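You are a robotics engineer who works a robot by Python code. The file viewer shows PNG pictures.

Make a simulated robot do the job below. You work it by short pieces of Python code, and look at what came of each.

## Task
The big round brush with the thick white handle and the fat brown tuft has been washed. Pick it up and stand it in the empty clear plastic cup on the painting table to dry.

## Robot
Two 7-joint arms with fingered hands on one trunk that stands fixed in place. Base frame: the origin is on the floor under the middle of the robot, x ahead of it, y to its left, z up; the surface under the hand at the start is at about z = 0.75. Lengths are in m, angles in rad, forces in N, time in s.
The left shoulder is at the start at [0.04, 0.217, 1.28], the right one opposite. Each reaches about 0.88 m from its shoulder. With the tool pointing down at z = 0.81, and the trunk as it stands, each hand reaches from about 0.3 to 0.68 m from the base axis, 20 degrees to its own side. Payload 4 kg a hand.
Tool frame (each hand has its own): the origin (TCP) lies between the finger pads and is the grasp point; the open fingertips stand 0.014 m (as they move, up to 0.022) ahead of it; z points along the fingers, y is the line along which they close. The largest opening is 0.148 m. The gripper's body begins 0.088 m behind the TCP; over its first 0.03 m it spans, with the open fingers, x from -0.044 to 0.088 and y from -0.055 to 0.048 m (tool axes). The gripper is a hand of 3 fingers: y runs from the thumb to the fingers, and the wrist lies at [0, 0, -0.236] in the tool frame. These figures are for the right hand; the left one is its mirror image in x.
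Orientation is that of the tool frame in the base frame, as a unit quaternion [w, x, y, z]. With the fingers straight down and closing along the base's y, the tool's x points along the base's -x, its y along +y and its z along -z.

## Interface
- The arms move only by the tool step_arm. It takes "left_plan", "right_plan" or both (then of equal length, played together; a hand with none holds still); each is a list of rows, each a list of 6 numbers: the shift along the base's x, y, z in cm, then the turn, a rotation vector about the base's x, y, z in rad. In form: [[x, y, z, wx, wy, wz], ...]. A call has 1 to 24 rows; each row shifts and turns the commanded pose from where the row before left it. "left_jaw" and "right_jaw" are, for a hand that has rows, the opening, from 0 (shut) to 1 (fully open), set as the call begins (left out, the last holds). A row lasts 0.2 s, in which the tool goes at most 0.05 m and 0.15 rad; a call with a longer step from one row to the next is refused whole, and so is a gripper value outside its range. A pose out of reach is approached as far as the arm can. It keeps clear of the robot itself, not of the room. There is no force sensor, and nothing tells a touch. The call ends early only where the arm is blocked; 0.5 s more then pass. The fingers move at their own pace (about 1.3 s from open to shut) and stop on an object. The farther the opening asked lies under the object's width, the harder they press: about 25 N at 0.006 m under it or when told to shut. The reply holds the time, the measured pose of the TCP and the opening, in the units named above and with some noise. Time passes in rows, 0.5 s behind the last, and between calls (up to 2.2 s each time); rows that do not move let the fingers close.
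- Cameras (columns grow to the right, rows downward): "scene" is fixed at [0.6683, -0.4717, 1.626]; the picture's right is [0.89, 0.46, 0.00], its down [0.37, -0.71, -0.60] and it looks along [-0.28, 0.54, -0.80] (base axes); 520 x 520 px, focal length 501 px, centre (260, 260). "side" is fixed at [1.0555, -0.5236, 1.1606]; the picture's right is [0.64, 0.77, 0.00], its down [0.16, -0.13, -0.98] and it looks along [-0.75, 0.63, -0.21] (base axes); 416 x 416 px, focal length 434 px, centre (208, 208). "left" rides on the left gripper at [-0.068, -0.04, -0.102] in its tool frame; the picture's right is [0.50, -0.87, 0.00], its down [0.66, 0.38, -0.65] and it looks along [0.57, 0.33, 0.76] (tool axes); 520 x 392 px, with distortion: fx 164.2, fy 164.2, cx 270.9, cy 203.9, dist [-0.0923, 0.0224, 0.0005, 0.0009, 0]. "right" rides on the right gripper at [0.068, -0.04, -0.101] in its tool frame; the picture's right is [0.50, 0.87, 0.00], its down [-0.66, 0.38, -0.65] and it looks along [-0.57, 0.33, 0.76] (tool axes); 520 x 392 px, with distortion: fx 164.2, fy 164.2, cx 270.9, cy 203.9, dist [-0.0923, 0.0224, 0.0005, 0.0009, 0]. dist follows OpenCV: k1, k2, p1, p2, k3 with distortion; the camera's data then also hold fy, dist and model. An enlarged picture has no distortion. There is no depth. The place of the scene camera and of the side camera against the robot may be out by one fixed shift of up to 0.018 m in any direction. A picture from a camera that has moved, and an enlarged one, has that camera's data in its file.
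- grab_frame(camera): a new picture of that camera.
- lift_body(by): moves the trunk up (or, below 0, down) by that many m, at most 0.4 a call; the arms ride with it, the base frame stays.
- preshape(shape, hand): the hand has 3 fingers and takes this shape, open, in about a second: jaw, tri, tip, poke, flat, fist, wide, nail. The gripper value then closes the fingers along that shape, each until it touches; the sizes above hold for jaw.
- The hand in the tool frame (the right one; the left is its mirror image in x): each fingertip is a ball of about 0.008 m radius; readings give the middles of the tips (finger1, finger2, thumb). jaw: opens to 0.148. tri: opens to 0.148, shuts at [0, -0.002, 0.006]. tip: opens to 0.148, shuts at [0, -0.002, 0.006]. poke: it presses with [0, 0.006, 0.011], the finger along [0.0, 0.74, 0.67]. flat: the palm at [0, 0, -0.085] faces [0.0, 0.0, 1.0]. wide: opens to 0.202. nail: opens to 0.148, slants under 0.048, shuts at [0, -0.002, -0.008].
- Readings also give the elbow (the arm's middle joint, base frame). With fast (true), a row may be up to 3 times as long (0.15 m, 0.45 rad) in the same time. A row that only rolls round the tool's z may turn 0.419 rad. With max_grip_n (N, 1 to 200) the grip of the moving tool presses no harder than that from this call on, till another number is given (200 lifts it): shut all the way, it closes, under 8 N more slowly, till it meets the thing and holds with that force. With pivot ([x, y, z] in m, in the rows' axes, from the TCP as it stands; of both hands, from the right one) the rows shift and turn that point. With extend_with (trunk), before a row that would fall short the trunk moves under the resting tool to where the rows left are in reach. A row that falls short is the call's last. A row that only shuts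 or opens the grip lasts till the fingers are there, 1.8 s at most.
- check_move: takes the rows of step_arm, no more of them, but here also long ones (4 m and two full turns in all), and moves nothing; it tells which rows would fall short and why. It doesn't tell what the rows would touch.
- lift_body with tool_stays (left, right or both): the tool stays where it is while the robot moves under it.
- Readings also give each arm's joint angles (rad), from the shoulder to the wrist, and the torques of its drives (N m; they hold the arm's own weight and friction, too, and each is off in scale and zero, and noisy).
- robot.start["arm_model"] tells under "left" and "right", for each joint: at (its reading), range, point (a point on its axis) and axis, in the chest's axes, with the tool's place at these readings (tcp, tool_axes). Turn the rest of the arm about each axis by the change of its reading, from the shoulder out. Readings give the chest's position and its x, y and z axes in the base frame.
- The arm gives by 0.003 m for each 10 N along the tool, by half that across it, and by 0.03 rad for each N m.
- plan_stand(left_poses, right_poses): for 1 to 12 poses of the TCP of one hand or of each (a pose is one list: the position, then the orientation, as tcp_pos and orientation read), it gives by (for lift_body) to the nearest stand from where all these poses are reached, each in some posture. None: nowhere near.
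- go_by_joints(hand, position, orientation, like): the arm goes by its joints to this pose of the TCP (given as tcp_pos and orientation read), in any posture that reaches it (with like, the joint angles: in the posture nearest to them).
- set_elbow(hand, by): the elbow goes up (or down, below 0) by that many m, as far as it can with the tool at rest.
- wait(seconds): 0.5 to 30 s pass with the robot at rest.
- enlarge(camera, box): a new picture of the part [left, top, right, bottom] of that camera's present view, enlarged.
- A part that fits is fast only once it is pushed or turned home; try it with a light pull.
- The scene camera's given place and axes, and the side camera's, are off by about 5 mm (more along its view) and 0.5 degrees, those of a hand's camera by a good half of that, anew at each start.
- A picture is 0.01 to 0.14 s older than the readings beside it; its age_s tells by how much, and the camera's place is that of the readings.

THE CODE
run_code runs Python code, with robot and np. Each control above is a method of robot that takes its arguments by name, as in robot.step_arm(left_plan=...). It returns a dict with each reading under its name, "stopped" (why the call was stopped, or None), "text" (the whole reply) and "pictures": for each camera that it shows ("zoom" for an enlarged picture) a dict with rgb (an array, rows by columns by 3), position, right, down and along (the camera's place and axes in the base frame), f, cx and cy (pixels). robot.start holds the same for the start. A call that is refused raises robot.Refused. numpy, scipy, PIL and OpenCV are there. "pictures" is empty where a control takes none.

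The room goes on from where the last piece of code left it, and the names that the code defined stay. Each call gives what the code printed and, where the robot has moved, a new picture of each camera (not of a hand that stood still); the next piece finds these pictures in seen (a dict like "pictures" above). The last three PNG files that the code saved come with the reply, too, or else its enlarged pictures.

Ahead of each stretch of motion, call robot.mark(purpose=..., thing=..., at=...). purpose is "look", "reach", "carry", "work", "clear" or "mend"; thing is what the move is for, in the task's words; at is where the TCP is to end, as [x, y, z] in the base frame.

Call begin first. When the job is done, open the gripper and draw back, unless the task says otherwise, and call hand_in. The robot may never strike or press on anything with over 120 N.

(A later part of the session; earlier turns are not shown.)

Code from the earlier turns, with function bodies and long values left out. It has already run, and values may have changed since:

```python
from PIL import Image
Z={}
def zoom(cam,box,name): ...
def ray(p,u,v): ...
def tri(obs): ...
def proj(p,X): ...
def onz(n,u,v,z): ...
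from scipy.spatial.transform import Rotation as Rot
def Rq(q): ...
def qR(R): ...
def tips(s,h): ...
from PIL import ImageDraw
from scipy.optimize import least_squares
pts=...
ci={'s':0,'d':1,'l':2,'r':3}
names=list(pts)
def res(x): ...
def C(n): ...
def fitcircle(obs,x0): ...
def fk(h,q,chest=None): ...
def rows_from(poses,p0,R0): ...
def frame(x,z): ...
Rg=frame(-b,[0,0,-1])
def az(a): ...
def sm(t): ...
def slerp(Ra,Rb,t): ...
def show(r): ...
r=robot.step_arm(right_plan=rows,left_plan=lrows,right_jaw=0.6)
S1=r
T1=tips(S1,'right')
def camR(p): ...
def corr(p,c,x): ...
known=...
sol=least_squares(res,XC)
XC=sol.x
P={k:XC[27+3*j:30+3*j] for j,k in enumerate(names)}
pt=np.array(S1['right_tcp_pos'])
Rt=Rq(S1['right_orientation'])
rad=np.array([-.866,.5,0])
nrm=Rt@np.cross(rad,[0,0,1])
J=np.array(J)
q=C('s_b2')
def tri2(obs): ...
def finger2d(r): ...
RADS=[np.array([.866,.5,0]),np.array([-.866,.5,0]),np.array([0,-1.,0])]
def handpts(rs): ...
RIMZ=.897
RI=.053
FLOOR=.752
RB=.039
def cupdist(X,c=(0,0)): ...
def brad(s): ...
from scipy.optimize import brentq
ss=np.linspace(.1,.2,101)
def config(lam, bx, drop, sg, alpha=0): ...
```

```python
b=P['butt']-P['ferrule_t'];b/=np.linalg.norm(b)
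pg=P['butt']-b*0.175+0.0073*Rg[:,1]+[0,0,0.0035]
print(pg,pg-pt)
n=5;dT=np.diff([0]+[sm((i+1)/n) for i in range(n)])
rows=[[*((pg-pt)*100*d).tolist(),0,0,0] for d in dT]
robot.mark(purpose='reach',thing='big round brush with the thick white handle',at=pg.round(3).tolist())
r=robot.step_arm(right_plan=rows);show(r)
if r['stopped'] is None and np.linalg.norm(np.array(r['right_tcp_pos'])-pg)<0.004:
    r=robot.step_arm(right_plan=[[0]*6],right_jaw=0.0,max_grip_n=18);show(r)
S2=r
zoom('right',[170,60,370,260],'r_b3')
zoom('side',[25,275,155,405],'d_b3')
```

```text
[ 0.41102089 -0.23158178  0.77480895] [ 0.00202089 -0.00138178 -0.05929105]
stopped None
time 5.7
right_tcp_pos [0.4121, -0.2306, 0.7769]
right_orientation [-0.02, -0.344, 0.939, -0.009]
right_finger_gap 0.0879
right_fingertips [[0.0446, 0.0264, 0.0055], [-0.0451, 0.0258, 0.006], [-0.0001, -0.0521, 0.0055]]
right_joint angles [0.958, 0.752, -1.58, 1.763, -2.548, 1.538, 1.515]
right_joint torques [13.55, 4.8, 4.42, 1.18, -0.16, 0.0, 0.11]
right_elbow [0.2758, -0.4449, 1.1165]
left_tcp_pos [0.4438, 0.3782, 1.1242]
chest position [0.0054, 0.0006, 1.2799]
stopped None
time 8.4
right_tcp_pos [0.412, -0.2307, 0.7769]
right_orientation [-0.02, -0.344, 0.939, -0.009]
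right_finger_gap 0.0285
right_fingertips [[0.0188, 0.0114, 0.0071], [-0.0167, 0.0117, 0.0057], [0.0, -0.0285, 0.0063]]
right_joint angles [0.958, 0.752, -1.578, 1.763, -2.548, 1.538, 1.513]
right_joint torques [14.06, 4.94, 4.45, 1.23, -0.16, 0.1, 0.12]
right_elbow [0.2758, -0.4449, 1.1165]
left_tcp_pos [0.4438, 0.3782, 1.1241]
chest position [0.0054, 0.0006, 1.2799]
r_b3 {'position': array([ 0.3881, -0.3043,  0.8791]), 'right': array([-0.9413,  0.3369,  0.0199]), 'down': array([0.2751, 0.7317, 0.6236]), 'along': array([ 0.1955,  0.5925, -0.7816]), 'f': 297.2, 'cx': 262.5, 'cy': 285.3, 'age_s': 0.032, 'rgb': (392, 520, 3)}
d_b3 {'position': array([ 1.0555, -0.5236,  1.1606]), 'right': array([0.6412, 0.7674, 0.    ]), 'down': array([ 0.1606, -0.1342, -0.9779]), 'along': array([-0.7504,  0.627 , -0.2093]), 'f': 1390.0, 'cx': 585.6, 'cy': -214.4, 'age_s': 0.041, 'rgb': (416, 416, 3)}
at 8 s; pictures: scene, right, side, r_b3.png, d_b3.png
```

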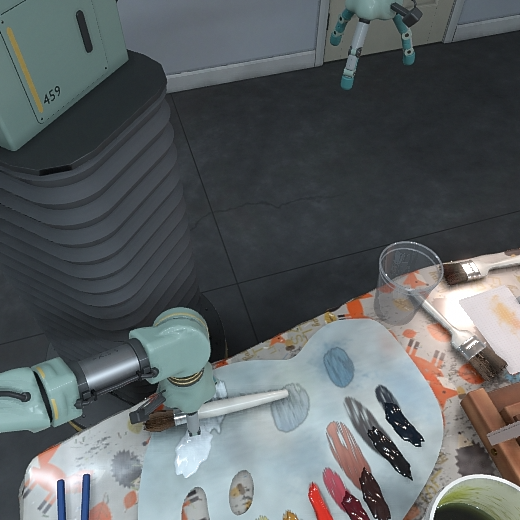

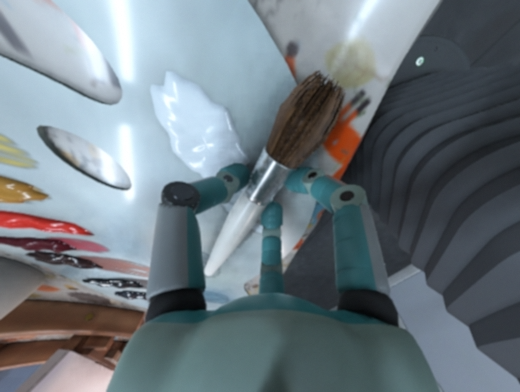

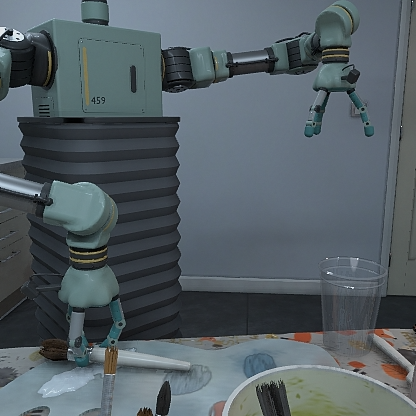

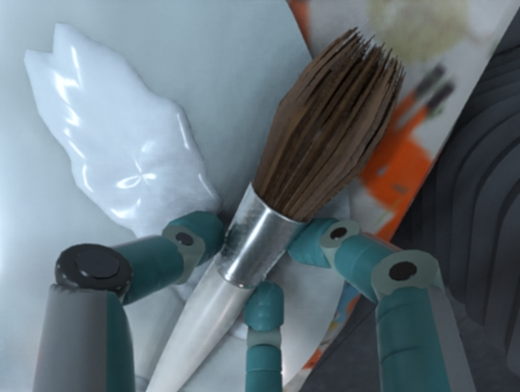

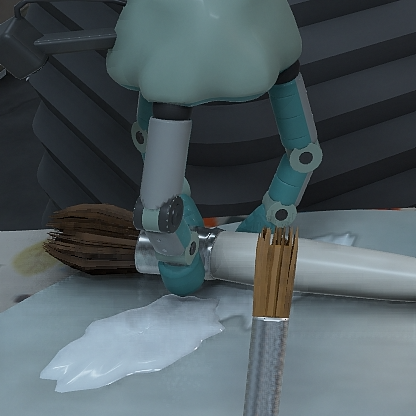

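```python
n=5;dT=np.diff([0]+[sm((i+1)/n) for i in range(n)])
rows=[[0,0,10*d,0,0,0] for d in dT.tolist()]
robot.mark(purpose='carry',thing='big round brush with the thick white handle',at=[0.675,0.197,0.915])
r=robot.step_arm(right_plan=rows);show(r);S3=r
zoom('right',[170,60,390,290],'r_b4')
zoom('side',[25,200,205,380],'d_b4')
zoom('scene',[120,300,300,480],'s_b4')
```

```text
stopped None
time 9.9
right_tcp_pos [0.4118, -0.2315, 0.8771]
right_orientation [-0.02, -0.344, 0.939, -0.009]
right_finger_gap 0.0229
right_fingertips [[0.0065, 0.0051, 0.005], [-0.0048, 0.0049, 0.0035], [-0.0003, -0.0291, 0.0063]]
right_joint angles [1.159, 0.833, -1.576, 1.981, -2.466, 1.73, 1.515]
right_joint torques [14.92, 4.56, 4.77, 0.91, -0.04, 0.1, 0.1]
right_elbow [0.2855, -0.4692, 1.172]
left_tcp_pos [0.444, 0.3782, 1.124]
chest position [0.0056, 0.0006, 1.2797]
r_b4 {'position': array([ 0.3883, -0.3043,  0.98  ]), 'right': array([-0.9415,  0.3362,  0.0218]), 'down': array([0.2754, 0.7309, 0.6244]), 'along': array([ 0.194 ,  0.594 , -0.7808]), 'f': 257.1, 'cx': 244.5, 'cy': 247.5, 'age_s': 0.045, 'rgb': (392, 520, 3)}
d_b4 {'position': array([ 1.0555, -0.5236,  1.1606]), 'right': array([0.6412, 0.7674, 0.    ]), 'down': array([ 0.1606, -0.1342, -0.9779]), 'along': array([-0.7504,  0.627 , -0.2093]), 'f': 1003.9, 'cx': 422.9, 'cy': 18.5, 'age_s': 0.02, 'rgb': (416, 416, 3)}
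s_b4 {'position': array([ 0.6683, -0.4717,  1.626 ]), 'right': array([0.8885, 0.4588, 0.    ]), 'down': array([ 0.3655, -0.7079, -0.6044]), 'along': array([-0.2773,  0.5371, -0.7967]), 'f': 1447.6, 'cx': 404.4, 'cy': -115.6, 'age_s': 0.043, 'rgb': (520, 520, 3)}
at 10 s; pictures: scene, right, side, r_b4.png, d_b4.png, s_b4.png
```

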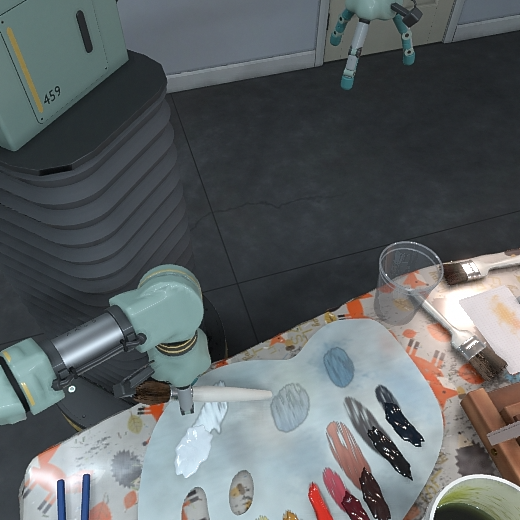

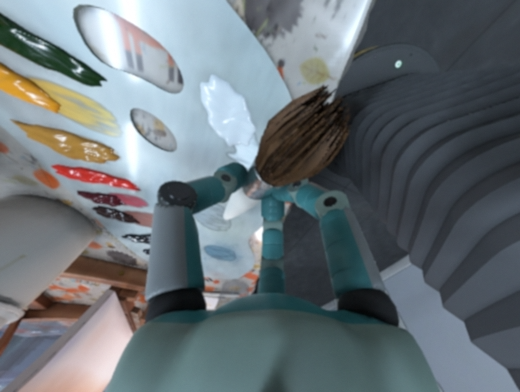

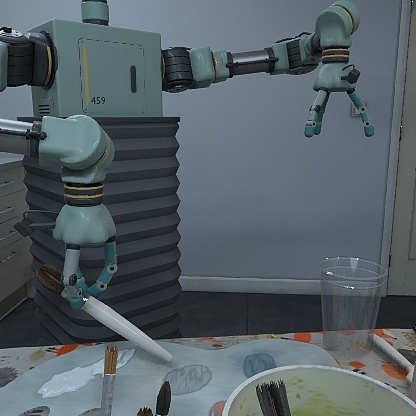

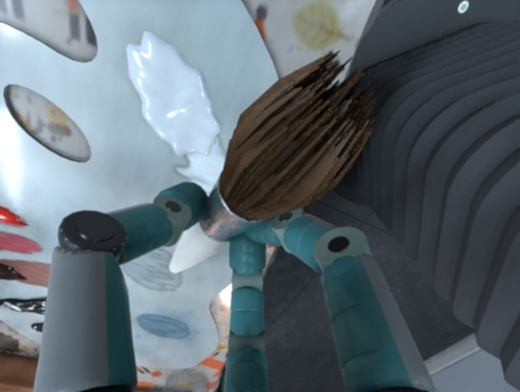

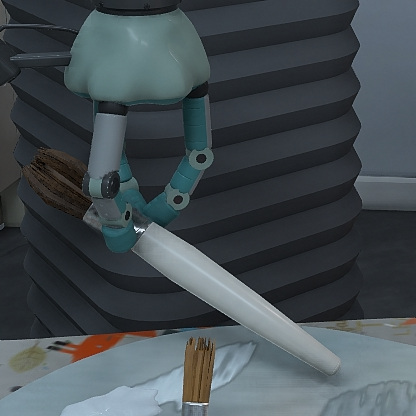

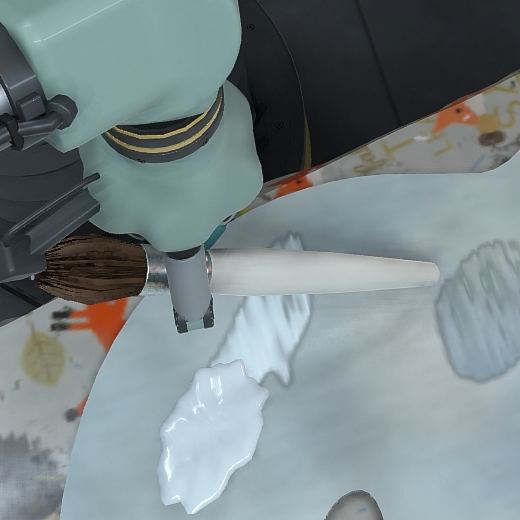

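```python
pt=np.array(S3['right_tcp_pos']);Rt=Rq(S3['right_orientation'])
B=tri2([('r_b4',174,267),('d_b4',334,369),('s_b4',439,273)])
Fh=tri2([('d_b4',139,238),('s_b4',210,272)])
Ft=tri2([('d_b4',92,207),('s_b4',147,271)])
Tp=tri2([('d_b4',30,163),('s_b4',40,268),('r_b4',352,66)])
for nm,X in (('butt',B),('fh',Fh),('ft',Ft),('tip',Tp)):print(nm,X,(Rt.T@(X-pt)).round(4),np.linalg.norm(X-B).round(4))
u=(Ft-B)/np.linalg.norm(Ft-B);print(Rt.T@u,np.degrees(np.arcsin(u[2])))
for t in tips(S3,'right'):
    s=(t-B)@u;print('s',s.round(4),'off',(Rt.T@(t-B-s*u)).round(4),np.linalg.norm(t-B-s*u).round(4))
zoom('side',[45,255,115,325],'d_g4')
zoom('right',[215,140,315,240],'r_g4')
zoom('side',[140,325,200,385],'d_butt4')
```

```text
butt [ 0.5229 -0.1442  0.7721] [-0.1457 -0.0048  0.0987] 0.0
fh [ 0.4282 -0.2375  0.867 ] [-0.0091 -0.0151  0.0098] 0.1633
ft [ 0.4047 -0.2593  0.8884] [ 0.0238 -0.0167 -0.0102] 0.2019
tip [ 0.3658 -0.2899  0.9158] [ 0.0745 -0.015  -0.0354] 0.258
[ 0.8397585  -0.05874466 -0.53977284] 35.180886794399306
s 0.1778 off [0.0029 0.0204 0.0022] 0.0207
s 0.1691 off [-0.0012  0.0196 -0.004 ] 0.0201
s 0.1734 off [-0.0002 -0.0141  0.0012] 0.0142
d_g4 {'position': array([ 1.0555, -0.5236,  1.1606]), 'right': array([0.6412, 0.7674, 0.    ]), 'down': array([ 0.1606, -0.1342, -0.9779]), 'along': array([-0.7504,  0.627 , -0.2093]), 'f': 2581.4, 'cx': 968.7, 'cy': -279.3, 'age_s': 0.02, 'rgb': (416, 416, 3)}
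r_g4 {'position': array([ 0.3883, -0.3043,  0.98  ]), 'right': array([-0.9415,  0.3362,  0.0218]), 'down': array([0.2754, 0.7309, 0.6244]), 'along': array([ 0.194 ,  0.594 , -0.7808]), 'f': 628.4, 'cx': 283.7, 'cy': 251.1, 'age_s': 0.045, 'rgb': (392, 520, 3)}
d_butt4 {'position': array([ 1.0555, -0.5236,  1.1606]), 'right': array([0.6412, 0.7674, 0.    ]), 'down': array([ 0.1606, -0.1342, -0.9779]), 'along': array([-0.7504,  0.627 , -0.2093]), 'f': 3011.7, 'cx': 471.5, 'cy': -811.2, 'age_s': 0.02, 'rgb': (416, 416, 3)}
at 10 s; pictures: d_g4.png, r_g4.png, d_butt4.png
```

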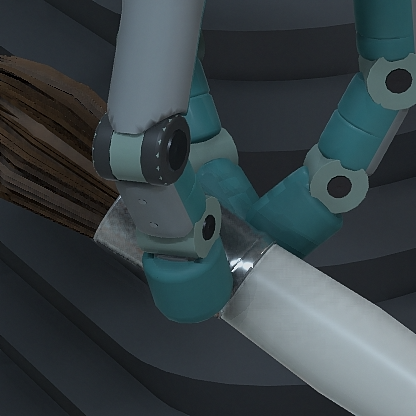

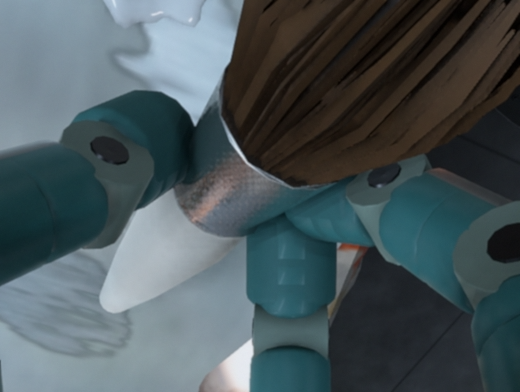

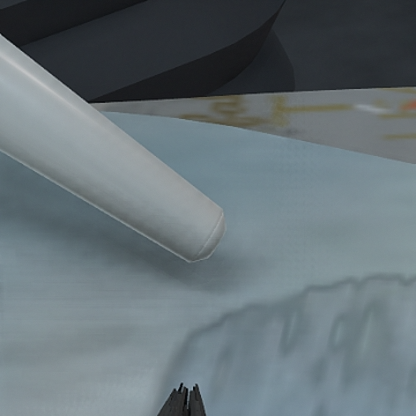

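```python
g=robot.grab_frame(camera='side');print(g['time'] if 'time' in g else g['text'])
Bt=Rt.T@(B-pt);ut=Rt.T@u;Bt=Bt+[0,.002,0]
Ft_=frame(ut,[0,0,1])   # brush frame in tool axes
def pose_for(Bw,uw,zdir):
    R=frame(uw,zdir)@Ft_.T;return Bw-R@Bt,R
def config2(lam,bx,drop,leanaz=0,c=np.zeros(3),gap=0):
    th,_,_=config(0,bx,drop,.174);th-=gap/.16
    Rz=Rot.from_rotvec([0,0,np.radians(leanaz)]).as_matrix()
    uw=np.array([np.sin(th),0,np.cos(th)]);Bw=np.array([-bx,0,FLOOR+drop+.007*np.sin(th)])
    f=np.array([np.cos(th),0,-np.sin(th)]);zt=Rot.from_rotvec(-uw*np.radians(lam)).apply(f)
    p,R=pose_for(Rz@Bw+[c[0],c[1],0],Rz@uw,Rz@zt);return th,p,R
sh=np.array([.04,-.217,1.28])
for bx in (.012,.025):
  for drop in (0,.006):
    line=[]
    for lam in (0,20,35,50,65,80,100,120,150,180,-30,-60,-90):
        th,p,R=config2(lam,bx,drop);cl=[]
        for rs in ([.009,.009,.029],[.036]*3):
            H,rr=handpts(rs);cl.append(np.min(cupdist(p+H@R.T)-rr))
        line.append('%d:%.0f/%.0f'%(lam,cl[0]*1000,cl[1]*1000))
    print(bx,drop,round(np.degrees(th)),line)
cup=np.array([.6612,.1468,0])
for lam in (20,35,50,65):
    line=[]
    for la in (40,55,70,85,100,115,130):
        th,p,R=config2(lam,.02,0,la,cup);w=p-.236*R[:,2]
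        line.append('%d: %.3f/%.3f az%.0f'%(la,np.linalg.norm(w-sh),np.linalg.norm(w+.03*az(la)+[0,0,.165]-sh),np.degrees(np.arctan2(R[1,2],R[0,2]))))
    print(lam,'pitch',round(np.degrees(np.arcsin(-R[2,2]))),line)
```

```text
taken
0.012 0 20 ['0:9/7', '20:10/10', '35:9/9', '50:8/9', '65:8/10', '80:8/3', '100:7/-8', '120:-1/-10', '150:-9/-9', '180:-5/-1', '-30:-3/-12', '-60:-8/-2', '-90:-2/5']
0.012 0.006 21 ['0:13/8', '20:15/15', '35:14/15', '50:14/15', '65:14/15', '80:14/8', '100:12/-3', '120:4/-12', '150:-4/-10', '180:-1/-2', '-30:1/-12', '-60:-3/-2', '-90:1/5']
0.025 0 25 ['0:6/7', '20:4/4', '35:3/4', '50:3/4', '65:2/5', '80:2/3', '100:2/-10', '120:-4/-11', '150:-13/-9', '180:-10/-3', '-30:-4/-12', '-60:-10/-4', '-90:-6/3']
0.025 0.006 26 ['0:9/8', '20:9/10', '35:8/9', '50:8/9', '65:8/10', '80:8/8', '100:8/-5', '120:1/-11', '150:-9/-10', '180:-5/-2', '-30:-2/-11', '-60:-8/-2', '-90:-2/4']
20 pitch 54 ['40: 0.653/0.661 az11', '55: 0.644/0.649 az26', '70: 0.643/0.643 az41', '85: 0.649/0.643 az56', '100: 0.662/0.649 az71', '115: 0.681/0.660 az86', '130: 0.704/0.675 az101']
35 pitch 50 ['40: 0.672/0.678 az-9', '55: 0.648/0.652 az6', '70: 0.631/0.630 az21', '85: 0.623/0.616 az36', '100: 0.625/0.609 az51', '115: 0.636/0.612 az66', '130: 0.656/0.623 az81']
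50 pitch 45 ['40: 0.705/0.709 az-26', '55: 0.669/0.671 az-11', '70: 0.638/0.635 az4', '85: 0.615/0.605 az19', '100: 0.602/0.584 az34', '115: 0.602/0.574 az49', '130: 0.613/0.576 az64']
65 pitch 39 ['40: 0.750/0.751 az-41', '55: 0.705/0.704 az-26', '70: 0.662/0.657 az-11', '85: 0.625/0.612 az4', '100: 0.597/0.575 az19', '115: 0.582/0.550 az34', '130: 0.581/0.539 az49']
at 10 s; pictures: none, as the robot has not moved
```

```python
LAM,LA,BX=50,98,.018
th,pF,RF=config2(LAM,BX,0,LA,cup)
pA=pF+0.024*az(LA)+[0,0,.175]
print(np.degrees(th),pF,pA,pA+RF@Bt)
def Rz(a): return Rot.from_rotvec([0,0,a]).as_matrix()
def carry(psi,n=24):
    w=np.minimum(1,np.minimum((np.arange(n)+.7)/3.5,(n-np.arange(n)-.3)/3.5));T=np.cumsum(w)/w.sum()
    Re=Rz(-psi)@RF;out=[]
    for i,t in enumerate(T):
        k=(i+1)/n
        R=Rz(psi*t)@slerp(Rt,Re,sm(k))
        a=sm(k);zz=sm(min(1,k/0.7))*0.5+0.5*(1-(1-min(1,k/.7))**2)
        out.append((np.r_[pt[:2]+(pA-pt)[:2]*a,pt[2]+(pA-pt)[2]*zz],R))
    return out
for psi in (-170,190):
    poses=carry(np.radians(psi));rows=rows_from(poses,pt,Rt);A=np.array(rows)
    print(psi,np.linalg.norm(A[:,:3],axis=1).max(),np.linalg.norm(A[:,3:],axis=1).max())
    print(robot.check_move(right_plan=rows)['text'])
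    print(robot.check_move(right_plan=rows_from(poses[1::2]+[(pA+(pF-pA)*k,RF) for k in (.25,.5,.75,1)]+[(pF-RF[:,2]*.12,RF)],pt,Rt))['text'])
poses=carry(np.radians(-170))
for p,R in poses: print(p.round(3),(p+R@Bt).round(3),round(float(np.cross(R@ut,[0,0,1])@R[:,1]),2))
```

```text
22.230762451075957 [0.66076059 0.18342606 0.92198243] [0.65742043 0.20719249 1.09698243] [0.66036496 0.15274161 0.92964836]
-170 3.397748826484993 0.14725322580102665
right hand would fall short: row 18, 19, 20, 21, 22 (row 18: joint 3, 7 at its end (1 is at the shoulder); short by 0.019 m and 0.122 rad; another posture of the arm reaches the last pose; with extend_with the robot looks for a place from which the rows are in reach)
right fingertips at the last pose, as now bent (base frame): [[0.666, 0.21, 1.098], [0.661, 0.202, 1.091], [0.639, 0.229, 1.084]]
right hand would fall short: row 9, 10, 11, 12, 13 (row 9: joint 3, 7 at its end (1 is at the shoulder); short by 0.018 m and 0.122 rad; another posture of the arm reaches the last pose; with extend_with the robot looks for a place from which the rows are in reach)
right fingertips at the last pose, as now bent (base frame): [[0.598, 0.14, 1.007], [0.593, 0.133, 1.001], [0.571, 0.16, 0.994]]
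190 3.397748826484993 0.16741273181076324
every row is in reach
right fingertips at the last pose, as now bent (base frame): [[0.666, 0.21, 1.098], [0.661, 0.202, 1.091], [0.639, 0.229, 1.084]]
every row is in reach
right fingertips at the last pose, as now bent (base frame): [[0.598, 0.14, 1.007], [0.593, 0.133, 1.001], [0.571, 0.16, 0.994]]
[ 0.413 -0.229  0.891] [ 0.525 -0.144  0.785] 0.81
[ 0.417 -0.223  0.906] [ 0.533 -0.145  0.799] 0.81
[ 0.422 -0.213  0.922] [ 0.545 -0.149  0.813] 0.8
[ 0.43  -0.199  0.939] [ 0.557 -0.153  0.827] 0.78
[ 0.439 -0.182  0.956] [ 0.569 -0.154  0.84 ] 0.77
[ 0.45  -0.163  0.974] [ 0.579 -0.152  0.854] 0.75
[ 0.462 -0.141  0.991] [ 0.587 -0.146  0.867] 0.72
[ 0.475 -0.118  1.008] [ 0.594 -0.137  0.879] 0.7
[ 0.49  -0.093  1.024] [ 0.6   -0.125  0.891] 0.67
[ 0.504 -0.066  1.04 ] [ 0.605 -0.109  0.902] 0.63
[ 0.519 -0.04   1.054] [ 0.609 -0.09   0.911] 0.6
[ 0.535 -0.012  1.066] [ 0.614 -0.069  0.92 ] 0.56
[0.55  0.015 1.077] [ 0.618 -0.046  0.927] 0.52
[0.565 0.042 1.086] [ 0.623 -0.021  0.932] 0.49
[0.58  0.068 1.092] [0.629 0.005 0.935] 0.45
[0.594 0.093 1.096] [0.634 0.031 0.937] 0.41
[0.607 0.117 1.097] [0.64  0.055 0.935] 0.37
[0.619 0.139 1.097] [0.646 0.079 0.934] 0.34
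[0.63  0.158 1.097] [0.651 0.099 0.932] 0.31
[0.639 0.175 1.097] [0.655 0.117 0.931] 0.28
[0.647 0.188 1.097] [0.657 0.132 0.931] 0.26
[0.653 0.199 1.097] [0.659 0.143 0.93 ] 0.25
[0.656 0.205 1.097] [0.66 0.15 0.93] 0.24
[0.657 0.207 1.097] [0.66  0.153 0.93 ] 0.23
at 10 s; pictures: scene, side
```

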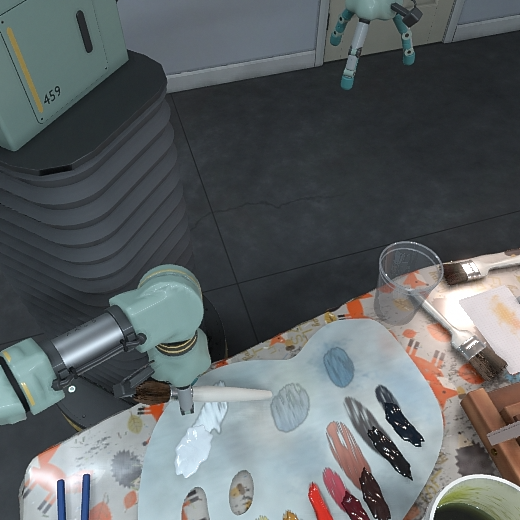

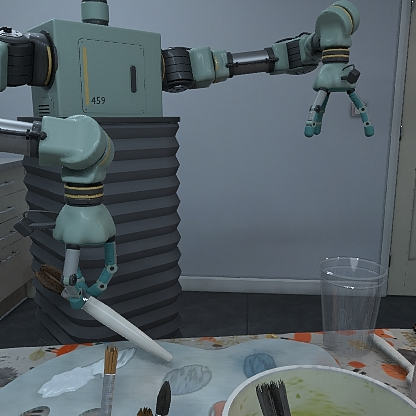

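```python
LAM,LA,BX=50,90,.018
th,pF,RF=config2(LAM,BX,0,LA,cup)
pA=pF+0.022*az(LA)+[0,0,.172]
psi=np.radians(182);Re=Rz(-psi)@RF
tt=np.linspace(0,1,400);RR=[Rz(psi*t)@slerp(Rt,Re,t) for t in tt]
L=np.r_[0,np.cumsum([Rot.from_matrix(b_@a_.T).magnitude() for a_,b_ in zip(RR,RR[1:])])];print(L[-1])
n=24;w=np.ones(n);w[[0,-1]]=.42;w[[1,-2]]=.85;T=np.cumsum(w)/w.sum()
poses=[]
for i,t in enumerate(T):
    k=(i+1)/n;t=np.interp(t*L[-1],L,tt)
    a=sm(k);zz=sm(min(1,k/0.7))*0.5+0.5*(1-(1-min(1,k/.7))**2)
    poses.append((np.r_[pt[:2]+(pA-pt)[:2]*a,pt[2]+(pA-pt)[2]*zz],Rz(psi*t)@slerp(Rt,Re,t)))
rows=rows_from(poses,pt,Rt);A=np.array(rows);mx=np.linalg.norm(A[:,3:],axis=1).max();print(mx)
for p,R in poses[::2]: print(p.round(3),(p+R@Bt).round(3),round(float(np.cross(R@ut,[0,0,1])@R[:,1]),2))
c1=robot.check_move(right_plan=rows)['text'];print(c1)
c2=robot.check_move(right_plan=rows_from(poses[1::2]+[(pA+(pF-pA)*k,RF) for k in (.25,.5,.75,1)]+[(pF-RF[:,2]*.12,RF)],pt,Rt))['text'];print(c2)
if mx<.1499 and c1.startswith('every') and c2.startswith('every'):
    robot.mark(purpose='carry',thing='big round brush with the thick white handle',at=pF.round(3).tolist())
    r=robot.step_arm(right_plan=rows);show(r);S4=r;print(pA,qR(RF))
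```

```text
3.298283383469893
0.14632399511700284
[ 0.413 -0.229  0.891] [ 0.516 -0.135  0.784] 0.81
[ 0.423 -0.213  0.922] [ 0.492 -0.099  0.807] 0.77
[ 0.44  -0.183  0.955] [ 0.47  -0.06   0.832] 0.73
[ 0.464 -0.142  0.989] [ 0.456 -0.024  0.859] 0.69
[ 0.492 -0.093  1.022] [0.45  0.009 0.885] 0.64
[ 0.523 -0.04   1.051] [0.456 0.037 0.908] 0.59
[0.555 0.014 1.074] [0.474 0.061 0.925] 0.53
[0.585 0.067 1.089] [0.502 0.082 0.935] 0.48
[0.614 0.115 1.094] [0.538 0.101 0.935] 0.42
[0.637 0.156 1.094] [0.58  0.119 0.932] 0.36
[0.655 0.186 1.094] [0.621 0.136 0.929] 0.3
[0.665 0.203 1.094] [0.654 0.148 0.927] 0.24
every row is in reach
right fingertips at the last pose, as now bent (base frame): [[0.674, 0.206, 1.095], [0.669, 0.2, 1.088], [0.651, 0.23, 1.081]]
every row is in reach
right fingertips at the last pose, as now bent (base frame): [[0.597, 0.149, 1.007], [0.592, 0.142, 1.001], [0.574, 0.172, 0.994]]
stopped None
time 15.3
right_tcp_pos [0.6645, 0.2064, 1.0925]
right_orientation [-0.015, 0.854, 0.349, 0.386]
right_finger_gap 0.0235
right_fingertips [[0.0063, 0.0039, 0.0045], [-0.0061, 0.0028, 0.0046], [-0.0003, -0.0291, 0.0063]]
right_joint angles [1.684, -0.202, -1.866, 1.086, -2.335, 1.031, -1.033]
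right_joint torques [19.55, 2.82, 4.87, -2.39, -0.6, -0.46, 0.15]
right_elbow [0.3938, -0.115, 1.3149]
left_tcp_pos [0.446, 0.379, 1.123]
chest position [0.0057, 0.0017, 1.281]
[0.66586222 0.20513077 1.09398243] [-0.01545668388078818, 0.8534811758778024, 0.3517887664432785, 0.3841557459546446]
at 15 s; pictures: scene, right, side
```

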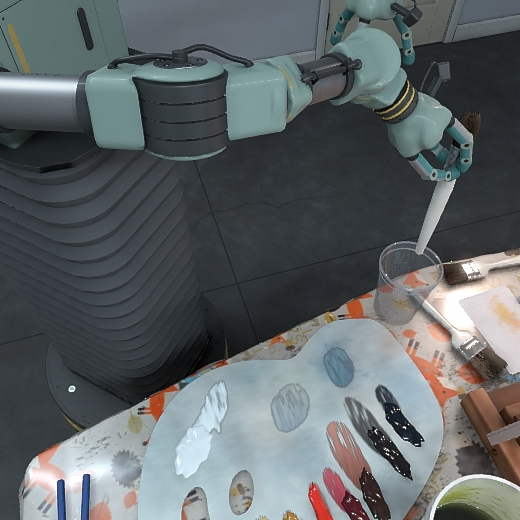

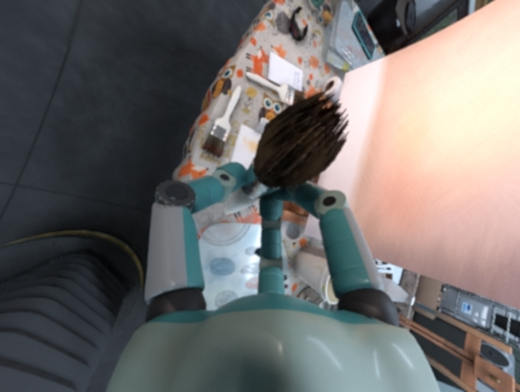

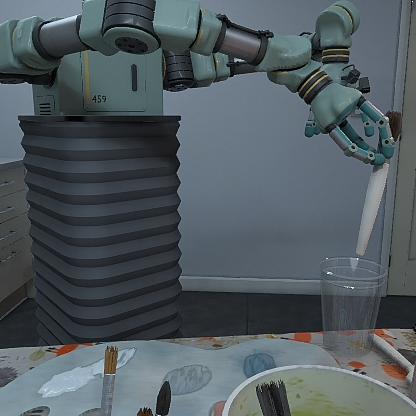

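```python
zoom('scene',[345,105,525-5,280],'s_5')
zoom('side',[265,100,416,270],'d_5')
zoom('right',[170,60,390,290],'r_5')
pt=np.array(S4['right_tcp_pos']);Rt=Rq(S4['right_orientation'])
for n_ in ('s_5','d_5','r_5'):
    print(n_,proj(C(n_),np.array([pt+Rt@(Bt+ut*s) for s in (0,.165,.205,.258)])).round(1))
```

```text
s_5 {'position': array([ 0.6683, -0.4717,  1.626 ]), 'right': array([0.8885, 0.4588, 0.    ]), 'down': array([ 0.3655, -0.7079, -0.6044]), 'along': array([-0.2773,  0.5371, -0.7967]), 'f': 1489.0, 'cx': -252.6, 'cy': 460.6, 'age_s': 0.031, 'rgb': (520, 520, 3)}
d_5 {'position': array([ 1.0555, -0.5236,  1.1606]), 'right': array([0.6412, 0.7674, 0.    ]), 'down': array([ 0.1606, -0.1342, -0.9779]), 'along': array([-0.7504,  0.627 , -0.2093]), 'f': 1062.9, 'cx': -93.0, 'cy': 264.3, 'age_s': 0.041, 'rgb': (416, 416, 3)}
r_5 {'position': array([0.6068, 0.2448, 1.1981]), 'right': array([ 0.7556, -0.3608,  0.5468]), 'down': array([-0.4932, -0.8627,  0.1123]), 'along': array([ 0.4312, -0.3544, -0.8297]), 'f': 257.1, 'cx': 244.5, 'cy': 247.5, 'age_s': 0.032, 'rgb': (392, 520, 3)}
s_5 [[210.8 442.1]
 [314.8 187. ]
 [343.5 116.5]
 [384.2  16.9]]
d_5 [[266.2 373.6]
 [328.6 151.5]
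 [343.5  98.3]
 [363.2  28.1]]
r_5 [[175.1 267.7]
 [215.1 220.6]
 [242.8 188. ]
 [339.   74.7]]
at 15 s; pictures: s_5.png, d_5.png, r_5.png
```

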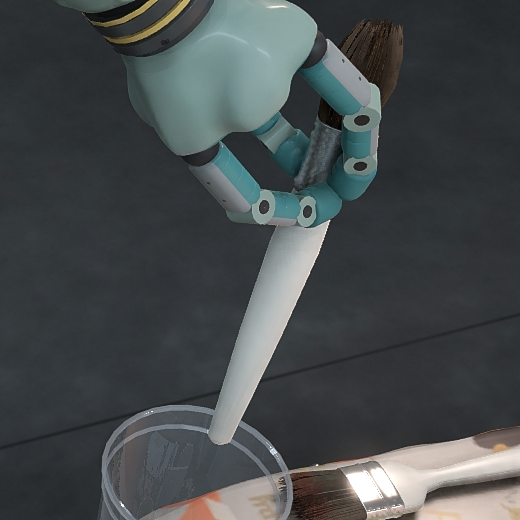

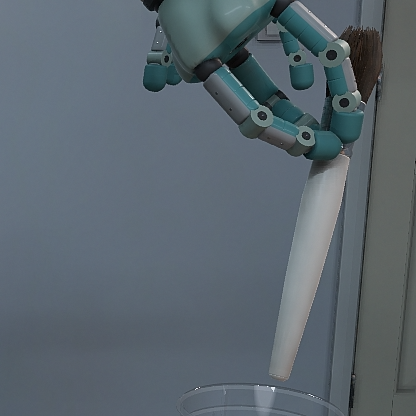

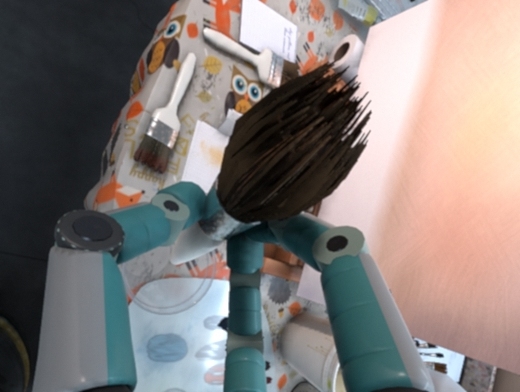

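```python
zoom('scene',[365,220,455,310],'s_6')
zoom('side',[310,220,400,310],'d_6')
zoom('side',[310,285,400,375],'d_7')
```

```text
s_6 {'position': array([ 0.6683, -0.4717,  1.626 ]), 'right': array([0.8885, 0.4588, 0.    ]), 'down': array([ 0.3655, -0.7079, -0.6044]), 'along': array([-0.2773,  0.5371, -0.7967]), 'f': 2895.2, 'cx': -606.7, 'cy': 231.1, 'age_s': 0.031, 'rgb': (520, 520, 3)}
d_6 {'position': array([ 1.0555, -0.5236,  1.1606]), 'right': array([0.6412, 0.7674, 0.    ]), 'down': array([ 0.1606, -0.1342, -0.9779]), 'along': array([-0.7504,  0.627 , -0.2093]), 'f': 2007.8, 'cx': -471.5, 'cy': -55.5, 'age_s': 0.041, 'rgb': (416, 416, 3)}
d_7 {'position': array([ 1.0555, -0.5236,  1.1606]), 'right': array([0.6412, 0.7674, 0.    ]), 'down': array([ 0.1606, -0.1342, -0.9779]), 'along': array([-0.7504,  0.627 , -0.2093]), 'f': 2007.8, 'cx': -471.5, 'cy': -355.9, 'age_s': 0.041, 'rgb': (416, 416, 3)}
at 15 s; pictures: s_6.png, d_6.png, d_7.png
```

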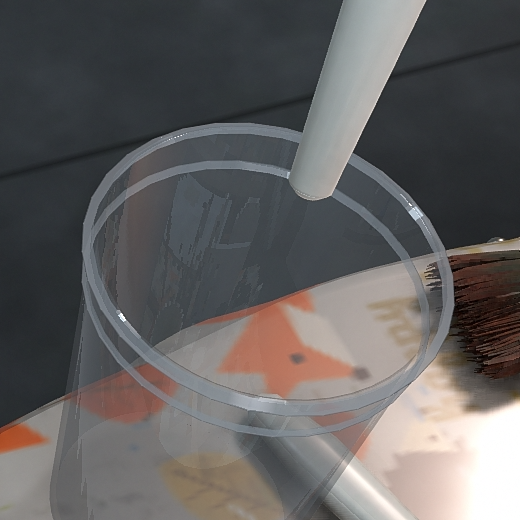

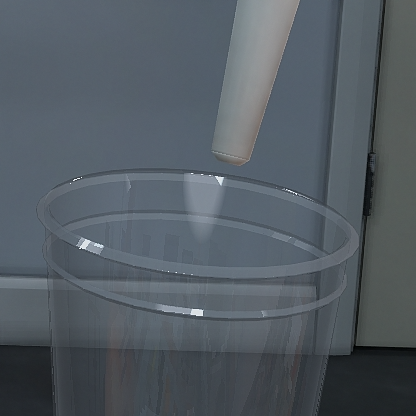

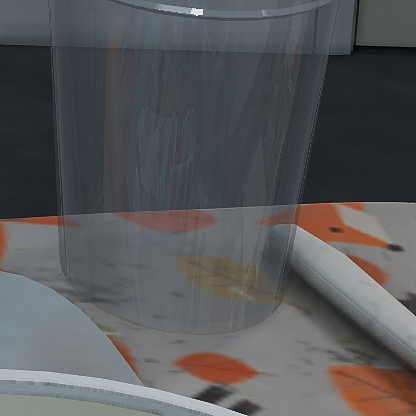

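```python
def fitc(obs,x0):
    def f(x):
        r=[]
        for n,L in obs.items():
            q=C(n);t=np.linspace(0,2*np.pi,20000);uv=proj(q,np.c_[x[0]+x[3]*np.cos(t),x[1]+x[3]*np.sin(t),x[2]+0*t]);c0=uv.mean(0)
            for u_,v_ in L:
                d=np.hypot(uv[:,0]-u_,uv[:,1]-v_);i=d.argmin();tg=uv[(i+1)%19999]-uv[i-1];nn=np.array([tg[1],-tg[0]]);nn/=np.linalg.norm(nn)
                r.append((np.array([u_,v_])-uv[i])@nn)
        return np.array(r)
    s=least_squares(f,x0,diff_step=3e-4,x_scale=.01);return s.x.round(4),s.fun.round(1)
rimf=fitc({'s_6':[(87,250),(448,290),(240,129),(300,407),(120,318),(413,213),(140,153),(410,373)],'d_6':[(43,210),(354,241),(170,173),(230,272),(90,245),(300,200)]},[.661,.147,.896,.056]);print(rimf)
print(fitc({'s_cup':[(95,345),(185,423),(125,403),(245,400)],'d_7':[(61,268),(283,298),(200,335),(100,312),(250,328)]},[.662,.147,.75,.04]))
def axisfit(obs):
    N=[];O=[]
    for n,(a,b_) in obs:
        o,d1=ray(C(n[0]),*a);o,d2=ray(C(n[1]),*b_);nn=np.cross(d1,d2);N.append(nn/np.linalg.norm(nn));O.append(o)
    u=np.cross(N[0],N[1]);print('plane angle',np.degrees(np.arcsin(np.linalg.norm(u))));u/=np.linalg.norm(u);return u*np.sign(u[2])
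B=tri2([('s_6',311,187),('d_6',230,161)]);print(B,Rt.T@(B-pt))
for n_ in('s_6','d_6'):print(proj(C(n_),B).round(1))
u=axisfit([(('s_6','s_5'),((312,183),(300.5,230))),(('d_6','d_5'),((231,155),(329,165)))]);print(u,Rt.T@u,np.degrees(np.arccos(u[2])))
Tp=tri2([('s_5',382,22),('d_5',363,29),('r_5',344,78)]);print(Tp,(Tp-B)/np.linalg.norm(Tp-B),np.linalg.norm(Tp-B))
print('old',Rt@ut)
for t in tips(S4,'right'):
    s=(t-B)@u;print('s',s.round(4),'off',(Rt.T@(t-B-s*u)).round(4),np.linalg.norm(t-B-s*u).round(4))
```

```text
(array([0.6604, 0.145 , 0.8996, 0.0548]), array([-4.6, -0.7,  2.2,  0.9,  1.9,  4.3, -0.7, -0.7,  1.4, -4.5, -0.5,
        1.8,  2.9,  1.5]))
(array([0.6603, 0.1464, 0.7518, 0.0415]), array([ 0.1, -0. , -2.6,  1. ,  1.6, -1.1,  0.6, -0.9,  0.9]))
[0.6637 0.1629 0.9197] [-0.14147963 -0.00971444  0.10789752]
[[311.3 186.7]]
[[229.9 161.1]]
plane angle 27.743703525497327
[-0.01424322  0.32566668  0.94537736] [ 0.81672008 -0.02445353 -0.57651568] 19.024837055577763
[0.6604 0.248  1.1634] [-0.01278315  0.32965041  0.94401652] 0.25815226127229646
old [-6.77418965e-04  3.75890740e-01  9.26663743e-01]
s 0.18 off [0.0008 0.018  0.0004] 0.018
s 0.1698 off [-0.0033  0.0167 -0.0054] 0.0178
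s 0.1744 off [-0.0012 -0.0151 -0.0011] 0.0152
at 15 s; pictures: none, as the robot has not moved
```

```python
cup=np.array([.6605,.1458,0]);RIMZ=.9;FLOOR=.753
Bt=Rt.T@(B-pt);ut=Rt.T@u;ut/=np.linalg.norm(ut);Ft_=frame(ut,[0,0,1])
def rimgap(Bw,uw,c=None):
    c=cup if c is None else c
    t=np.linspace(0,2*np.pi,720);Q=np.c_[c[0]+.0548*np.cos(t),c[1]+.0548*np.sin(t),.8983+0*t]-Bw
    s=Q@uw;d=np.linalg.norm(Q-s[:,None]*uw,axis=1)-brad(s)-.0018;i=d.argmin();return d[i],s[i]
tilt=np.radians(21);uF=az(91)*np.sin(tilt)+[0,0,np.cos(tilt)]
dR=Rot.from_rotvec(np.cross(u,uF)).as_matrix();RF=dR@Rt
bx=brentq(lambda x:rimgap(cup-az(91)*x+[0,0,FLOOR+.002],uF)[0],0,.03)
BF=cup-az(91)*bx+[0,0,FLOOR+.002];pF=BF-RF@Bt;print(bx,BF,pF,rimgap(BF,uF))
pB=pF+uF*0.012-az(91)*0.005
for nm,p_ in (('F',pF),('B',pB)):
    for rs in ([.008,.008,.029],[.036]*3):
        H,rr=handpts(rs);d=cupdist(p_+H@RF.T,cup)-rr;print(nm,d.min().round(4),d.argmin())
n=10;poses=[(pt+(pB-pt)*sm((i+1)/n),slerp(Rt,RF,sm((i+1)/n))) for i in range(n)]
for p,R in poses:print((p+R@Bt).round(4),np.round(rimgap(p+R@Bt,R@ut),4))
rows=rows_from(poses,pt,Rt)
robot.mark(purpose='carry',thing='big round brush with the thick white handle',at=pF.round(3).tolist())
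r=robot.step_arm(right_plan=rows);show(r);S5=r;print(pB)
zoom('scene',[355,190,475,330],'s_8')
zoom('side',[290,195,416,365],'d_8')
zoom('right',[130,60,390,320],'r_8')
```

```text
0.015716854088311003 [0.6607743  0.13008554 0.755     ] [0.66298703 0.17955044 0.92617552] (np.float64(-1.5655879370690684e-16), np.float64(0.15905300761140873))
F 0.0057 62
F 0.0061 62
B 0.0168 62
B 0.0161 62
[0.6636 0.162  0.9154] [ 0.033 -0.004]
[0.6634 0.1594 0.9037] [0.0312 0.0081]
[0.6631 0.1557 0.8865] [0.028  0.0259]
[0.6627 0.1511 0.8656] [0.024  0.0474]
[0.6622 0.1461 0.8429] [0.0194 0.0706]
[0.6618 0.1412 0.8202] [0.0146 0.0939]
[0.6614 0.1366 0.7993] [0.0101 0.1151]
[0.6611 0.1329 0.7822] [0.0064 0.1326]
[0.6609 0.1303 0.7705] [0.0048 0.1445]
[0.6608 0.1294 0.7662] [0.0042 0.1488]
stopped None
time 18.6
right_tcp_pos [0.6639, 0.1765, 0.9382]
right_orientation [-0.001, 0.855, 0.357, 0.376]
right_finger_gap 0.0235
right_fingertips [[0.0063, 0.0039, 0.0045], [-0.0061, 0.0028, 0.0046], [-0.0003, -0.0291, 0.0063]]
right_joint angles [1.415, -0.197, -1.986, 0.99, -2.546, 0.881, -0.887]
right_joint torques [20.24, -0.13, 4.15, -1.69, -0.61, -0.22, 0.17]
right_elbow [0.3876, -0.1167, 1.215]
left_tcp_pos [0.4461, 0.3789, 1.123]
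chest position [0.0057, 0.0016, 1.281]
[0.66299924 0.17885096 0.93737848]
s_8 {'position': array([ 0.6683, -0.4717,  1.626 ]), 'right': array([0.8885, 0.4588, 0.    ]), 'down': array([ 0.3655, -0.7079, -0.6044]), 'along': array([-0.2773,  0.5371, -0.7967]), 'f': 1861.2, 'cx': -315.7, 'cy': 260.0, 'age_s': 0.023, 'rgb': (520, 520, 3)}
d_8 {'position': array([ 1.0555, -0.5236,  1.1606]), 'right': array([0.6412, 0.7674, 0.    ]), 'down': array([ 0.1606, -0.1342, -0.9779]), 'along': array([-0.7504,  0.627 , -0.2093]), 'f': 1062.9, 'cx': -93.0, 'cy': 31.8, 'age_s': 0.034, 'rgb': (416, 416, 3)}
r_8 {'position': array([0.6065, 0.2199, 1.0433]), 'right': array([ 0.7611, -0.3414,  0.5515]), 'down': array([-0.492 , -0.858 ,  0.1478]), 'along': array([ 0.4228, -0.3838, -0.821 ]), 'f': 224.2, 'cx': 277.6, 'cy': 217.8, 'age_s': 0.025, 'rgb': (392, 520, 3)}
at 19 s; pictures: scene, right, side, s_8.png, d_8.png, r_8.png
```

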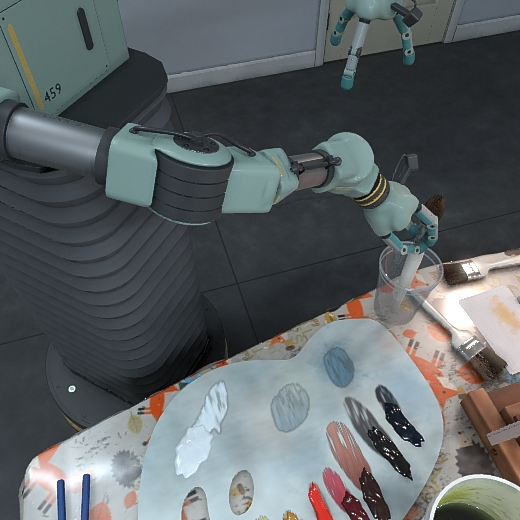

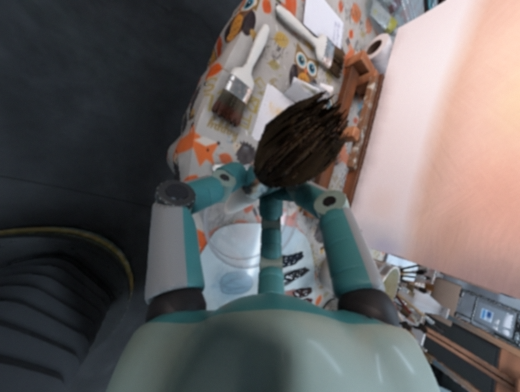

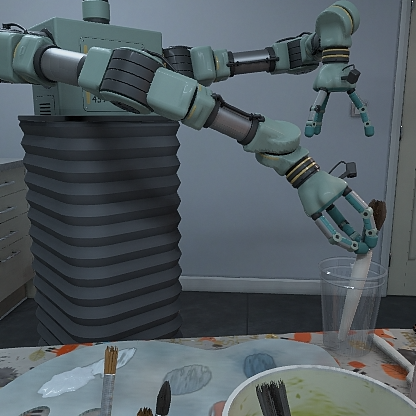

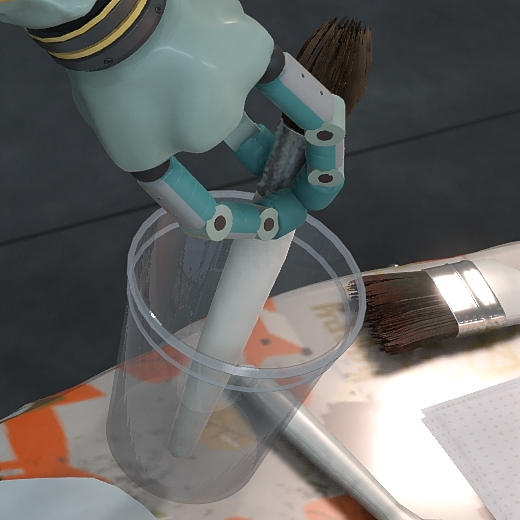

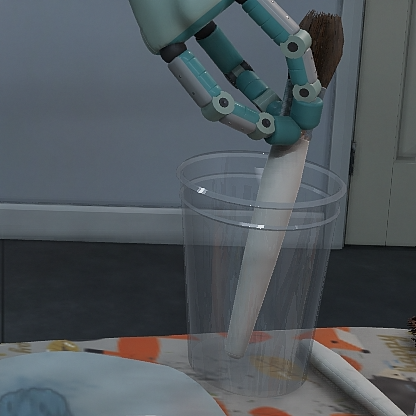

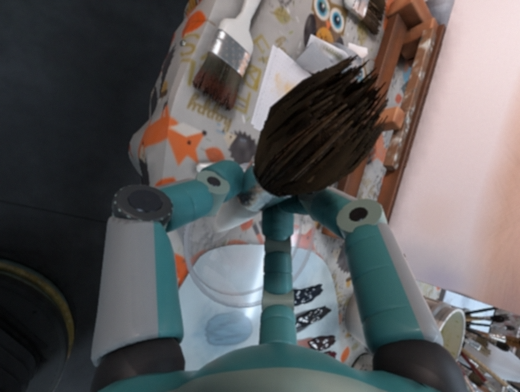

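```python
pt=np.array(S5['right_tcp_pos']);Rt=Rq(S5['right_orientation'])
print('pred',pt+Rt@Bt,Rt@ut,rimgap(pt+Rt@Bt,Rt@ut))
B=tri2([('s_8',180,451),('d_8',234,357)]);print(B)
u=axisfit([(('s_8','s_8'),((181,447),(257,250))),(('d_8','d_8'),((234.5,353),(286.5,160)))]);print(u,rimgap(B,u))
ims=[]
for cam,box,nm in (('scene',[370,235,460,325],'s_9'),('side',[310,235,415,345],'d_9'),('right',[190,140,320,270],'r_9')):
    r_=robot.enlarge(camera=cam,box=box);Z[nm]=r_['pictures']['zoom'];q=C(nm)
    im=Image.fromarray(Z[nm]['rgb']).copy();d=ImageDraw.Draw(im);t=np.linspace(0,2*np.pi,40)
    for u_,v_ in proj(q,np.c_[cup[0]+.0548*np.cos(t),cup[1]+.0548*np.sin(t),.8983+0*t]):d.ellipse([u_-1,v_-1,u_+1,v_+1],fill='red')
    for s in np.linspace(0,.165,12):
        X=pt+Rt@(Bt+ut*s);nn=np.cross(Rt@ut,X-q['position']);nn/=np.linalg.norm(nn)
        for u_,v_ in proj(q,np.array([X+nn*brad(s),X-nn*brad(s)])):d.ellipse([u_-1,v_-1,u_+1,v_+1],fill='lime')
    im.save(nm+'.png')
```

```text
pred [0.66186674 0.12661777 0.7671434 ] [-0.00772373  0.36047978  0.93273505] (np.float64(0.006790665795323303), np.float64(0.1490108096546635))
[0.6616 0.1272 0.7674]
plane angle 26.889995127516023
[-0.016934    0.38637184  0.92218764] (np.float64(0.0021597325452062557), np.float64(0.14911253845473818))
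at 19 s; pictures: s_9.png, d_9.png, r_9.png
```

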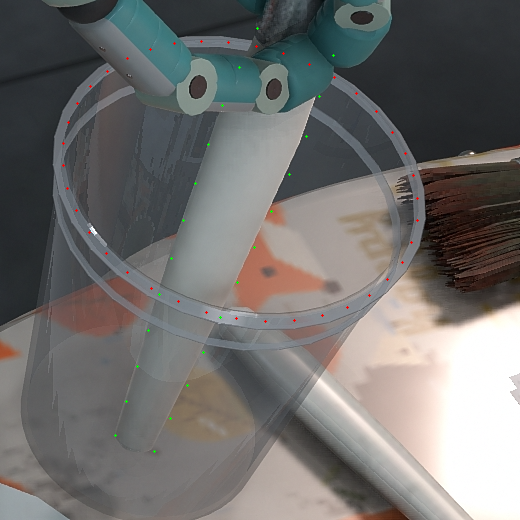

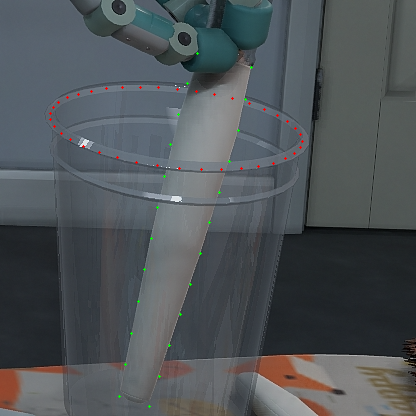

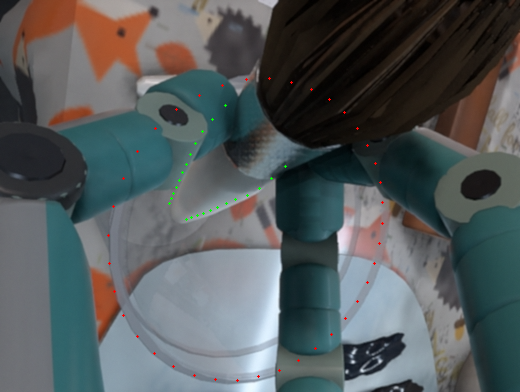

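```python
dl=np.array([-.0003,.0028,-.0125])
print(rimgap(pt+dl+Rt@Bt,Rt@ut))
rows=[[0,.10,-.35,0,0,0],[-.03,.13,-.5,0,0,0],[0,.05,-.3,0,0,0],[0,0,-.1,0,0,0]]
r=robot.step_arm(right_plan=rows);show(r);S6=r
pt=np.array(S6['right_tcp_pos']);Rt=Rq(S6['right_orientation'])
print('pred',pt+Rt@Bt,Rt@ut,rimgap(pt+Rt@Bt,Rt@ut))
def overlay(lst,brush=True):
  for cam,box,nm in lst:
    r_=robot.enlarge(camera=cam,box=box);Z[nm]=r_['pictures']['zoom'];q=C(nm)
    im=Image.fromarray(Z[nm]['rgb']).copy();d=ImageDraw.Draw(im);t=np.linspace(0,2*np.pi,40)
    for u_,v_ in proj(q,np.c_[cup[0]+.0548*np.cos(t),cup[1]+.0548*np.sin(t),.8983+0*t]):d.ellipse([u_-1,v_-1,u_+1,v_+1],fill='red')
    for s in np.linspace(0,.165,12) if brush else []:
        X=pt+Rt@(Bt+ut*s);nn=np.cross(Rt@ut,X-q['position']);nn/=np.linalg.norm(nn)
        for u_,v_ in proj(q,np.array([X+nn*brad(s),X-nn*brad(s)])):d.ellipse([u_-1,v_-1,u_+1,v_+1],fill='lime')
    im.save(nm+'.png')
overlay((('scene',[370,235,460,325],'s_10'),('side',[305,240,415,360],'d_10'),('right',[190,140,320,270],'r_10')))
```

```text
(np.float64(0.00015753962624176976), np.float64(0.15966241316930097))
stopped None
time 19.9
right_tcp_pos [0.6632, 0.1804, 0.9262]
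right_orientation [0.0, 0.854, 0.356, 0.378]
right_finger_gap 0.0233
right_fingertips [[0.0063, 0.0039, 0.0045], [-0.0056, 0.0024, 0.0038], [-0.0003, -0.0291, 0.0063]]
right_joint angles [1.388, -0.218, -1.99, 0.942, -2.55, 0.862, -0.892]
right_joint torques [16.79, -1.52, 3.53, -1.54, 0.0, -0.23, 0.12]
right_elbow [0.384, -0.1098, 1.2078]
left_tcp_pos [0.4458, 0.3788, 1.1232]
chest position [0.0058, 0.0013, 1.2827]
pred [0.6619154  0.13060148 0.75511176] [-0.01165072  0.36005621  0.93285786] (np.float64(-0.0007491947833446516), np.float64(0.1587999681773652))
at 20 s; pictures: scene, right, side, s_10.png, d_10.png, r_10.png
```

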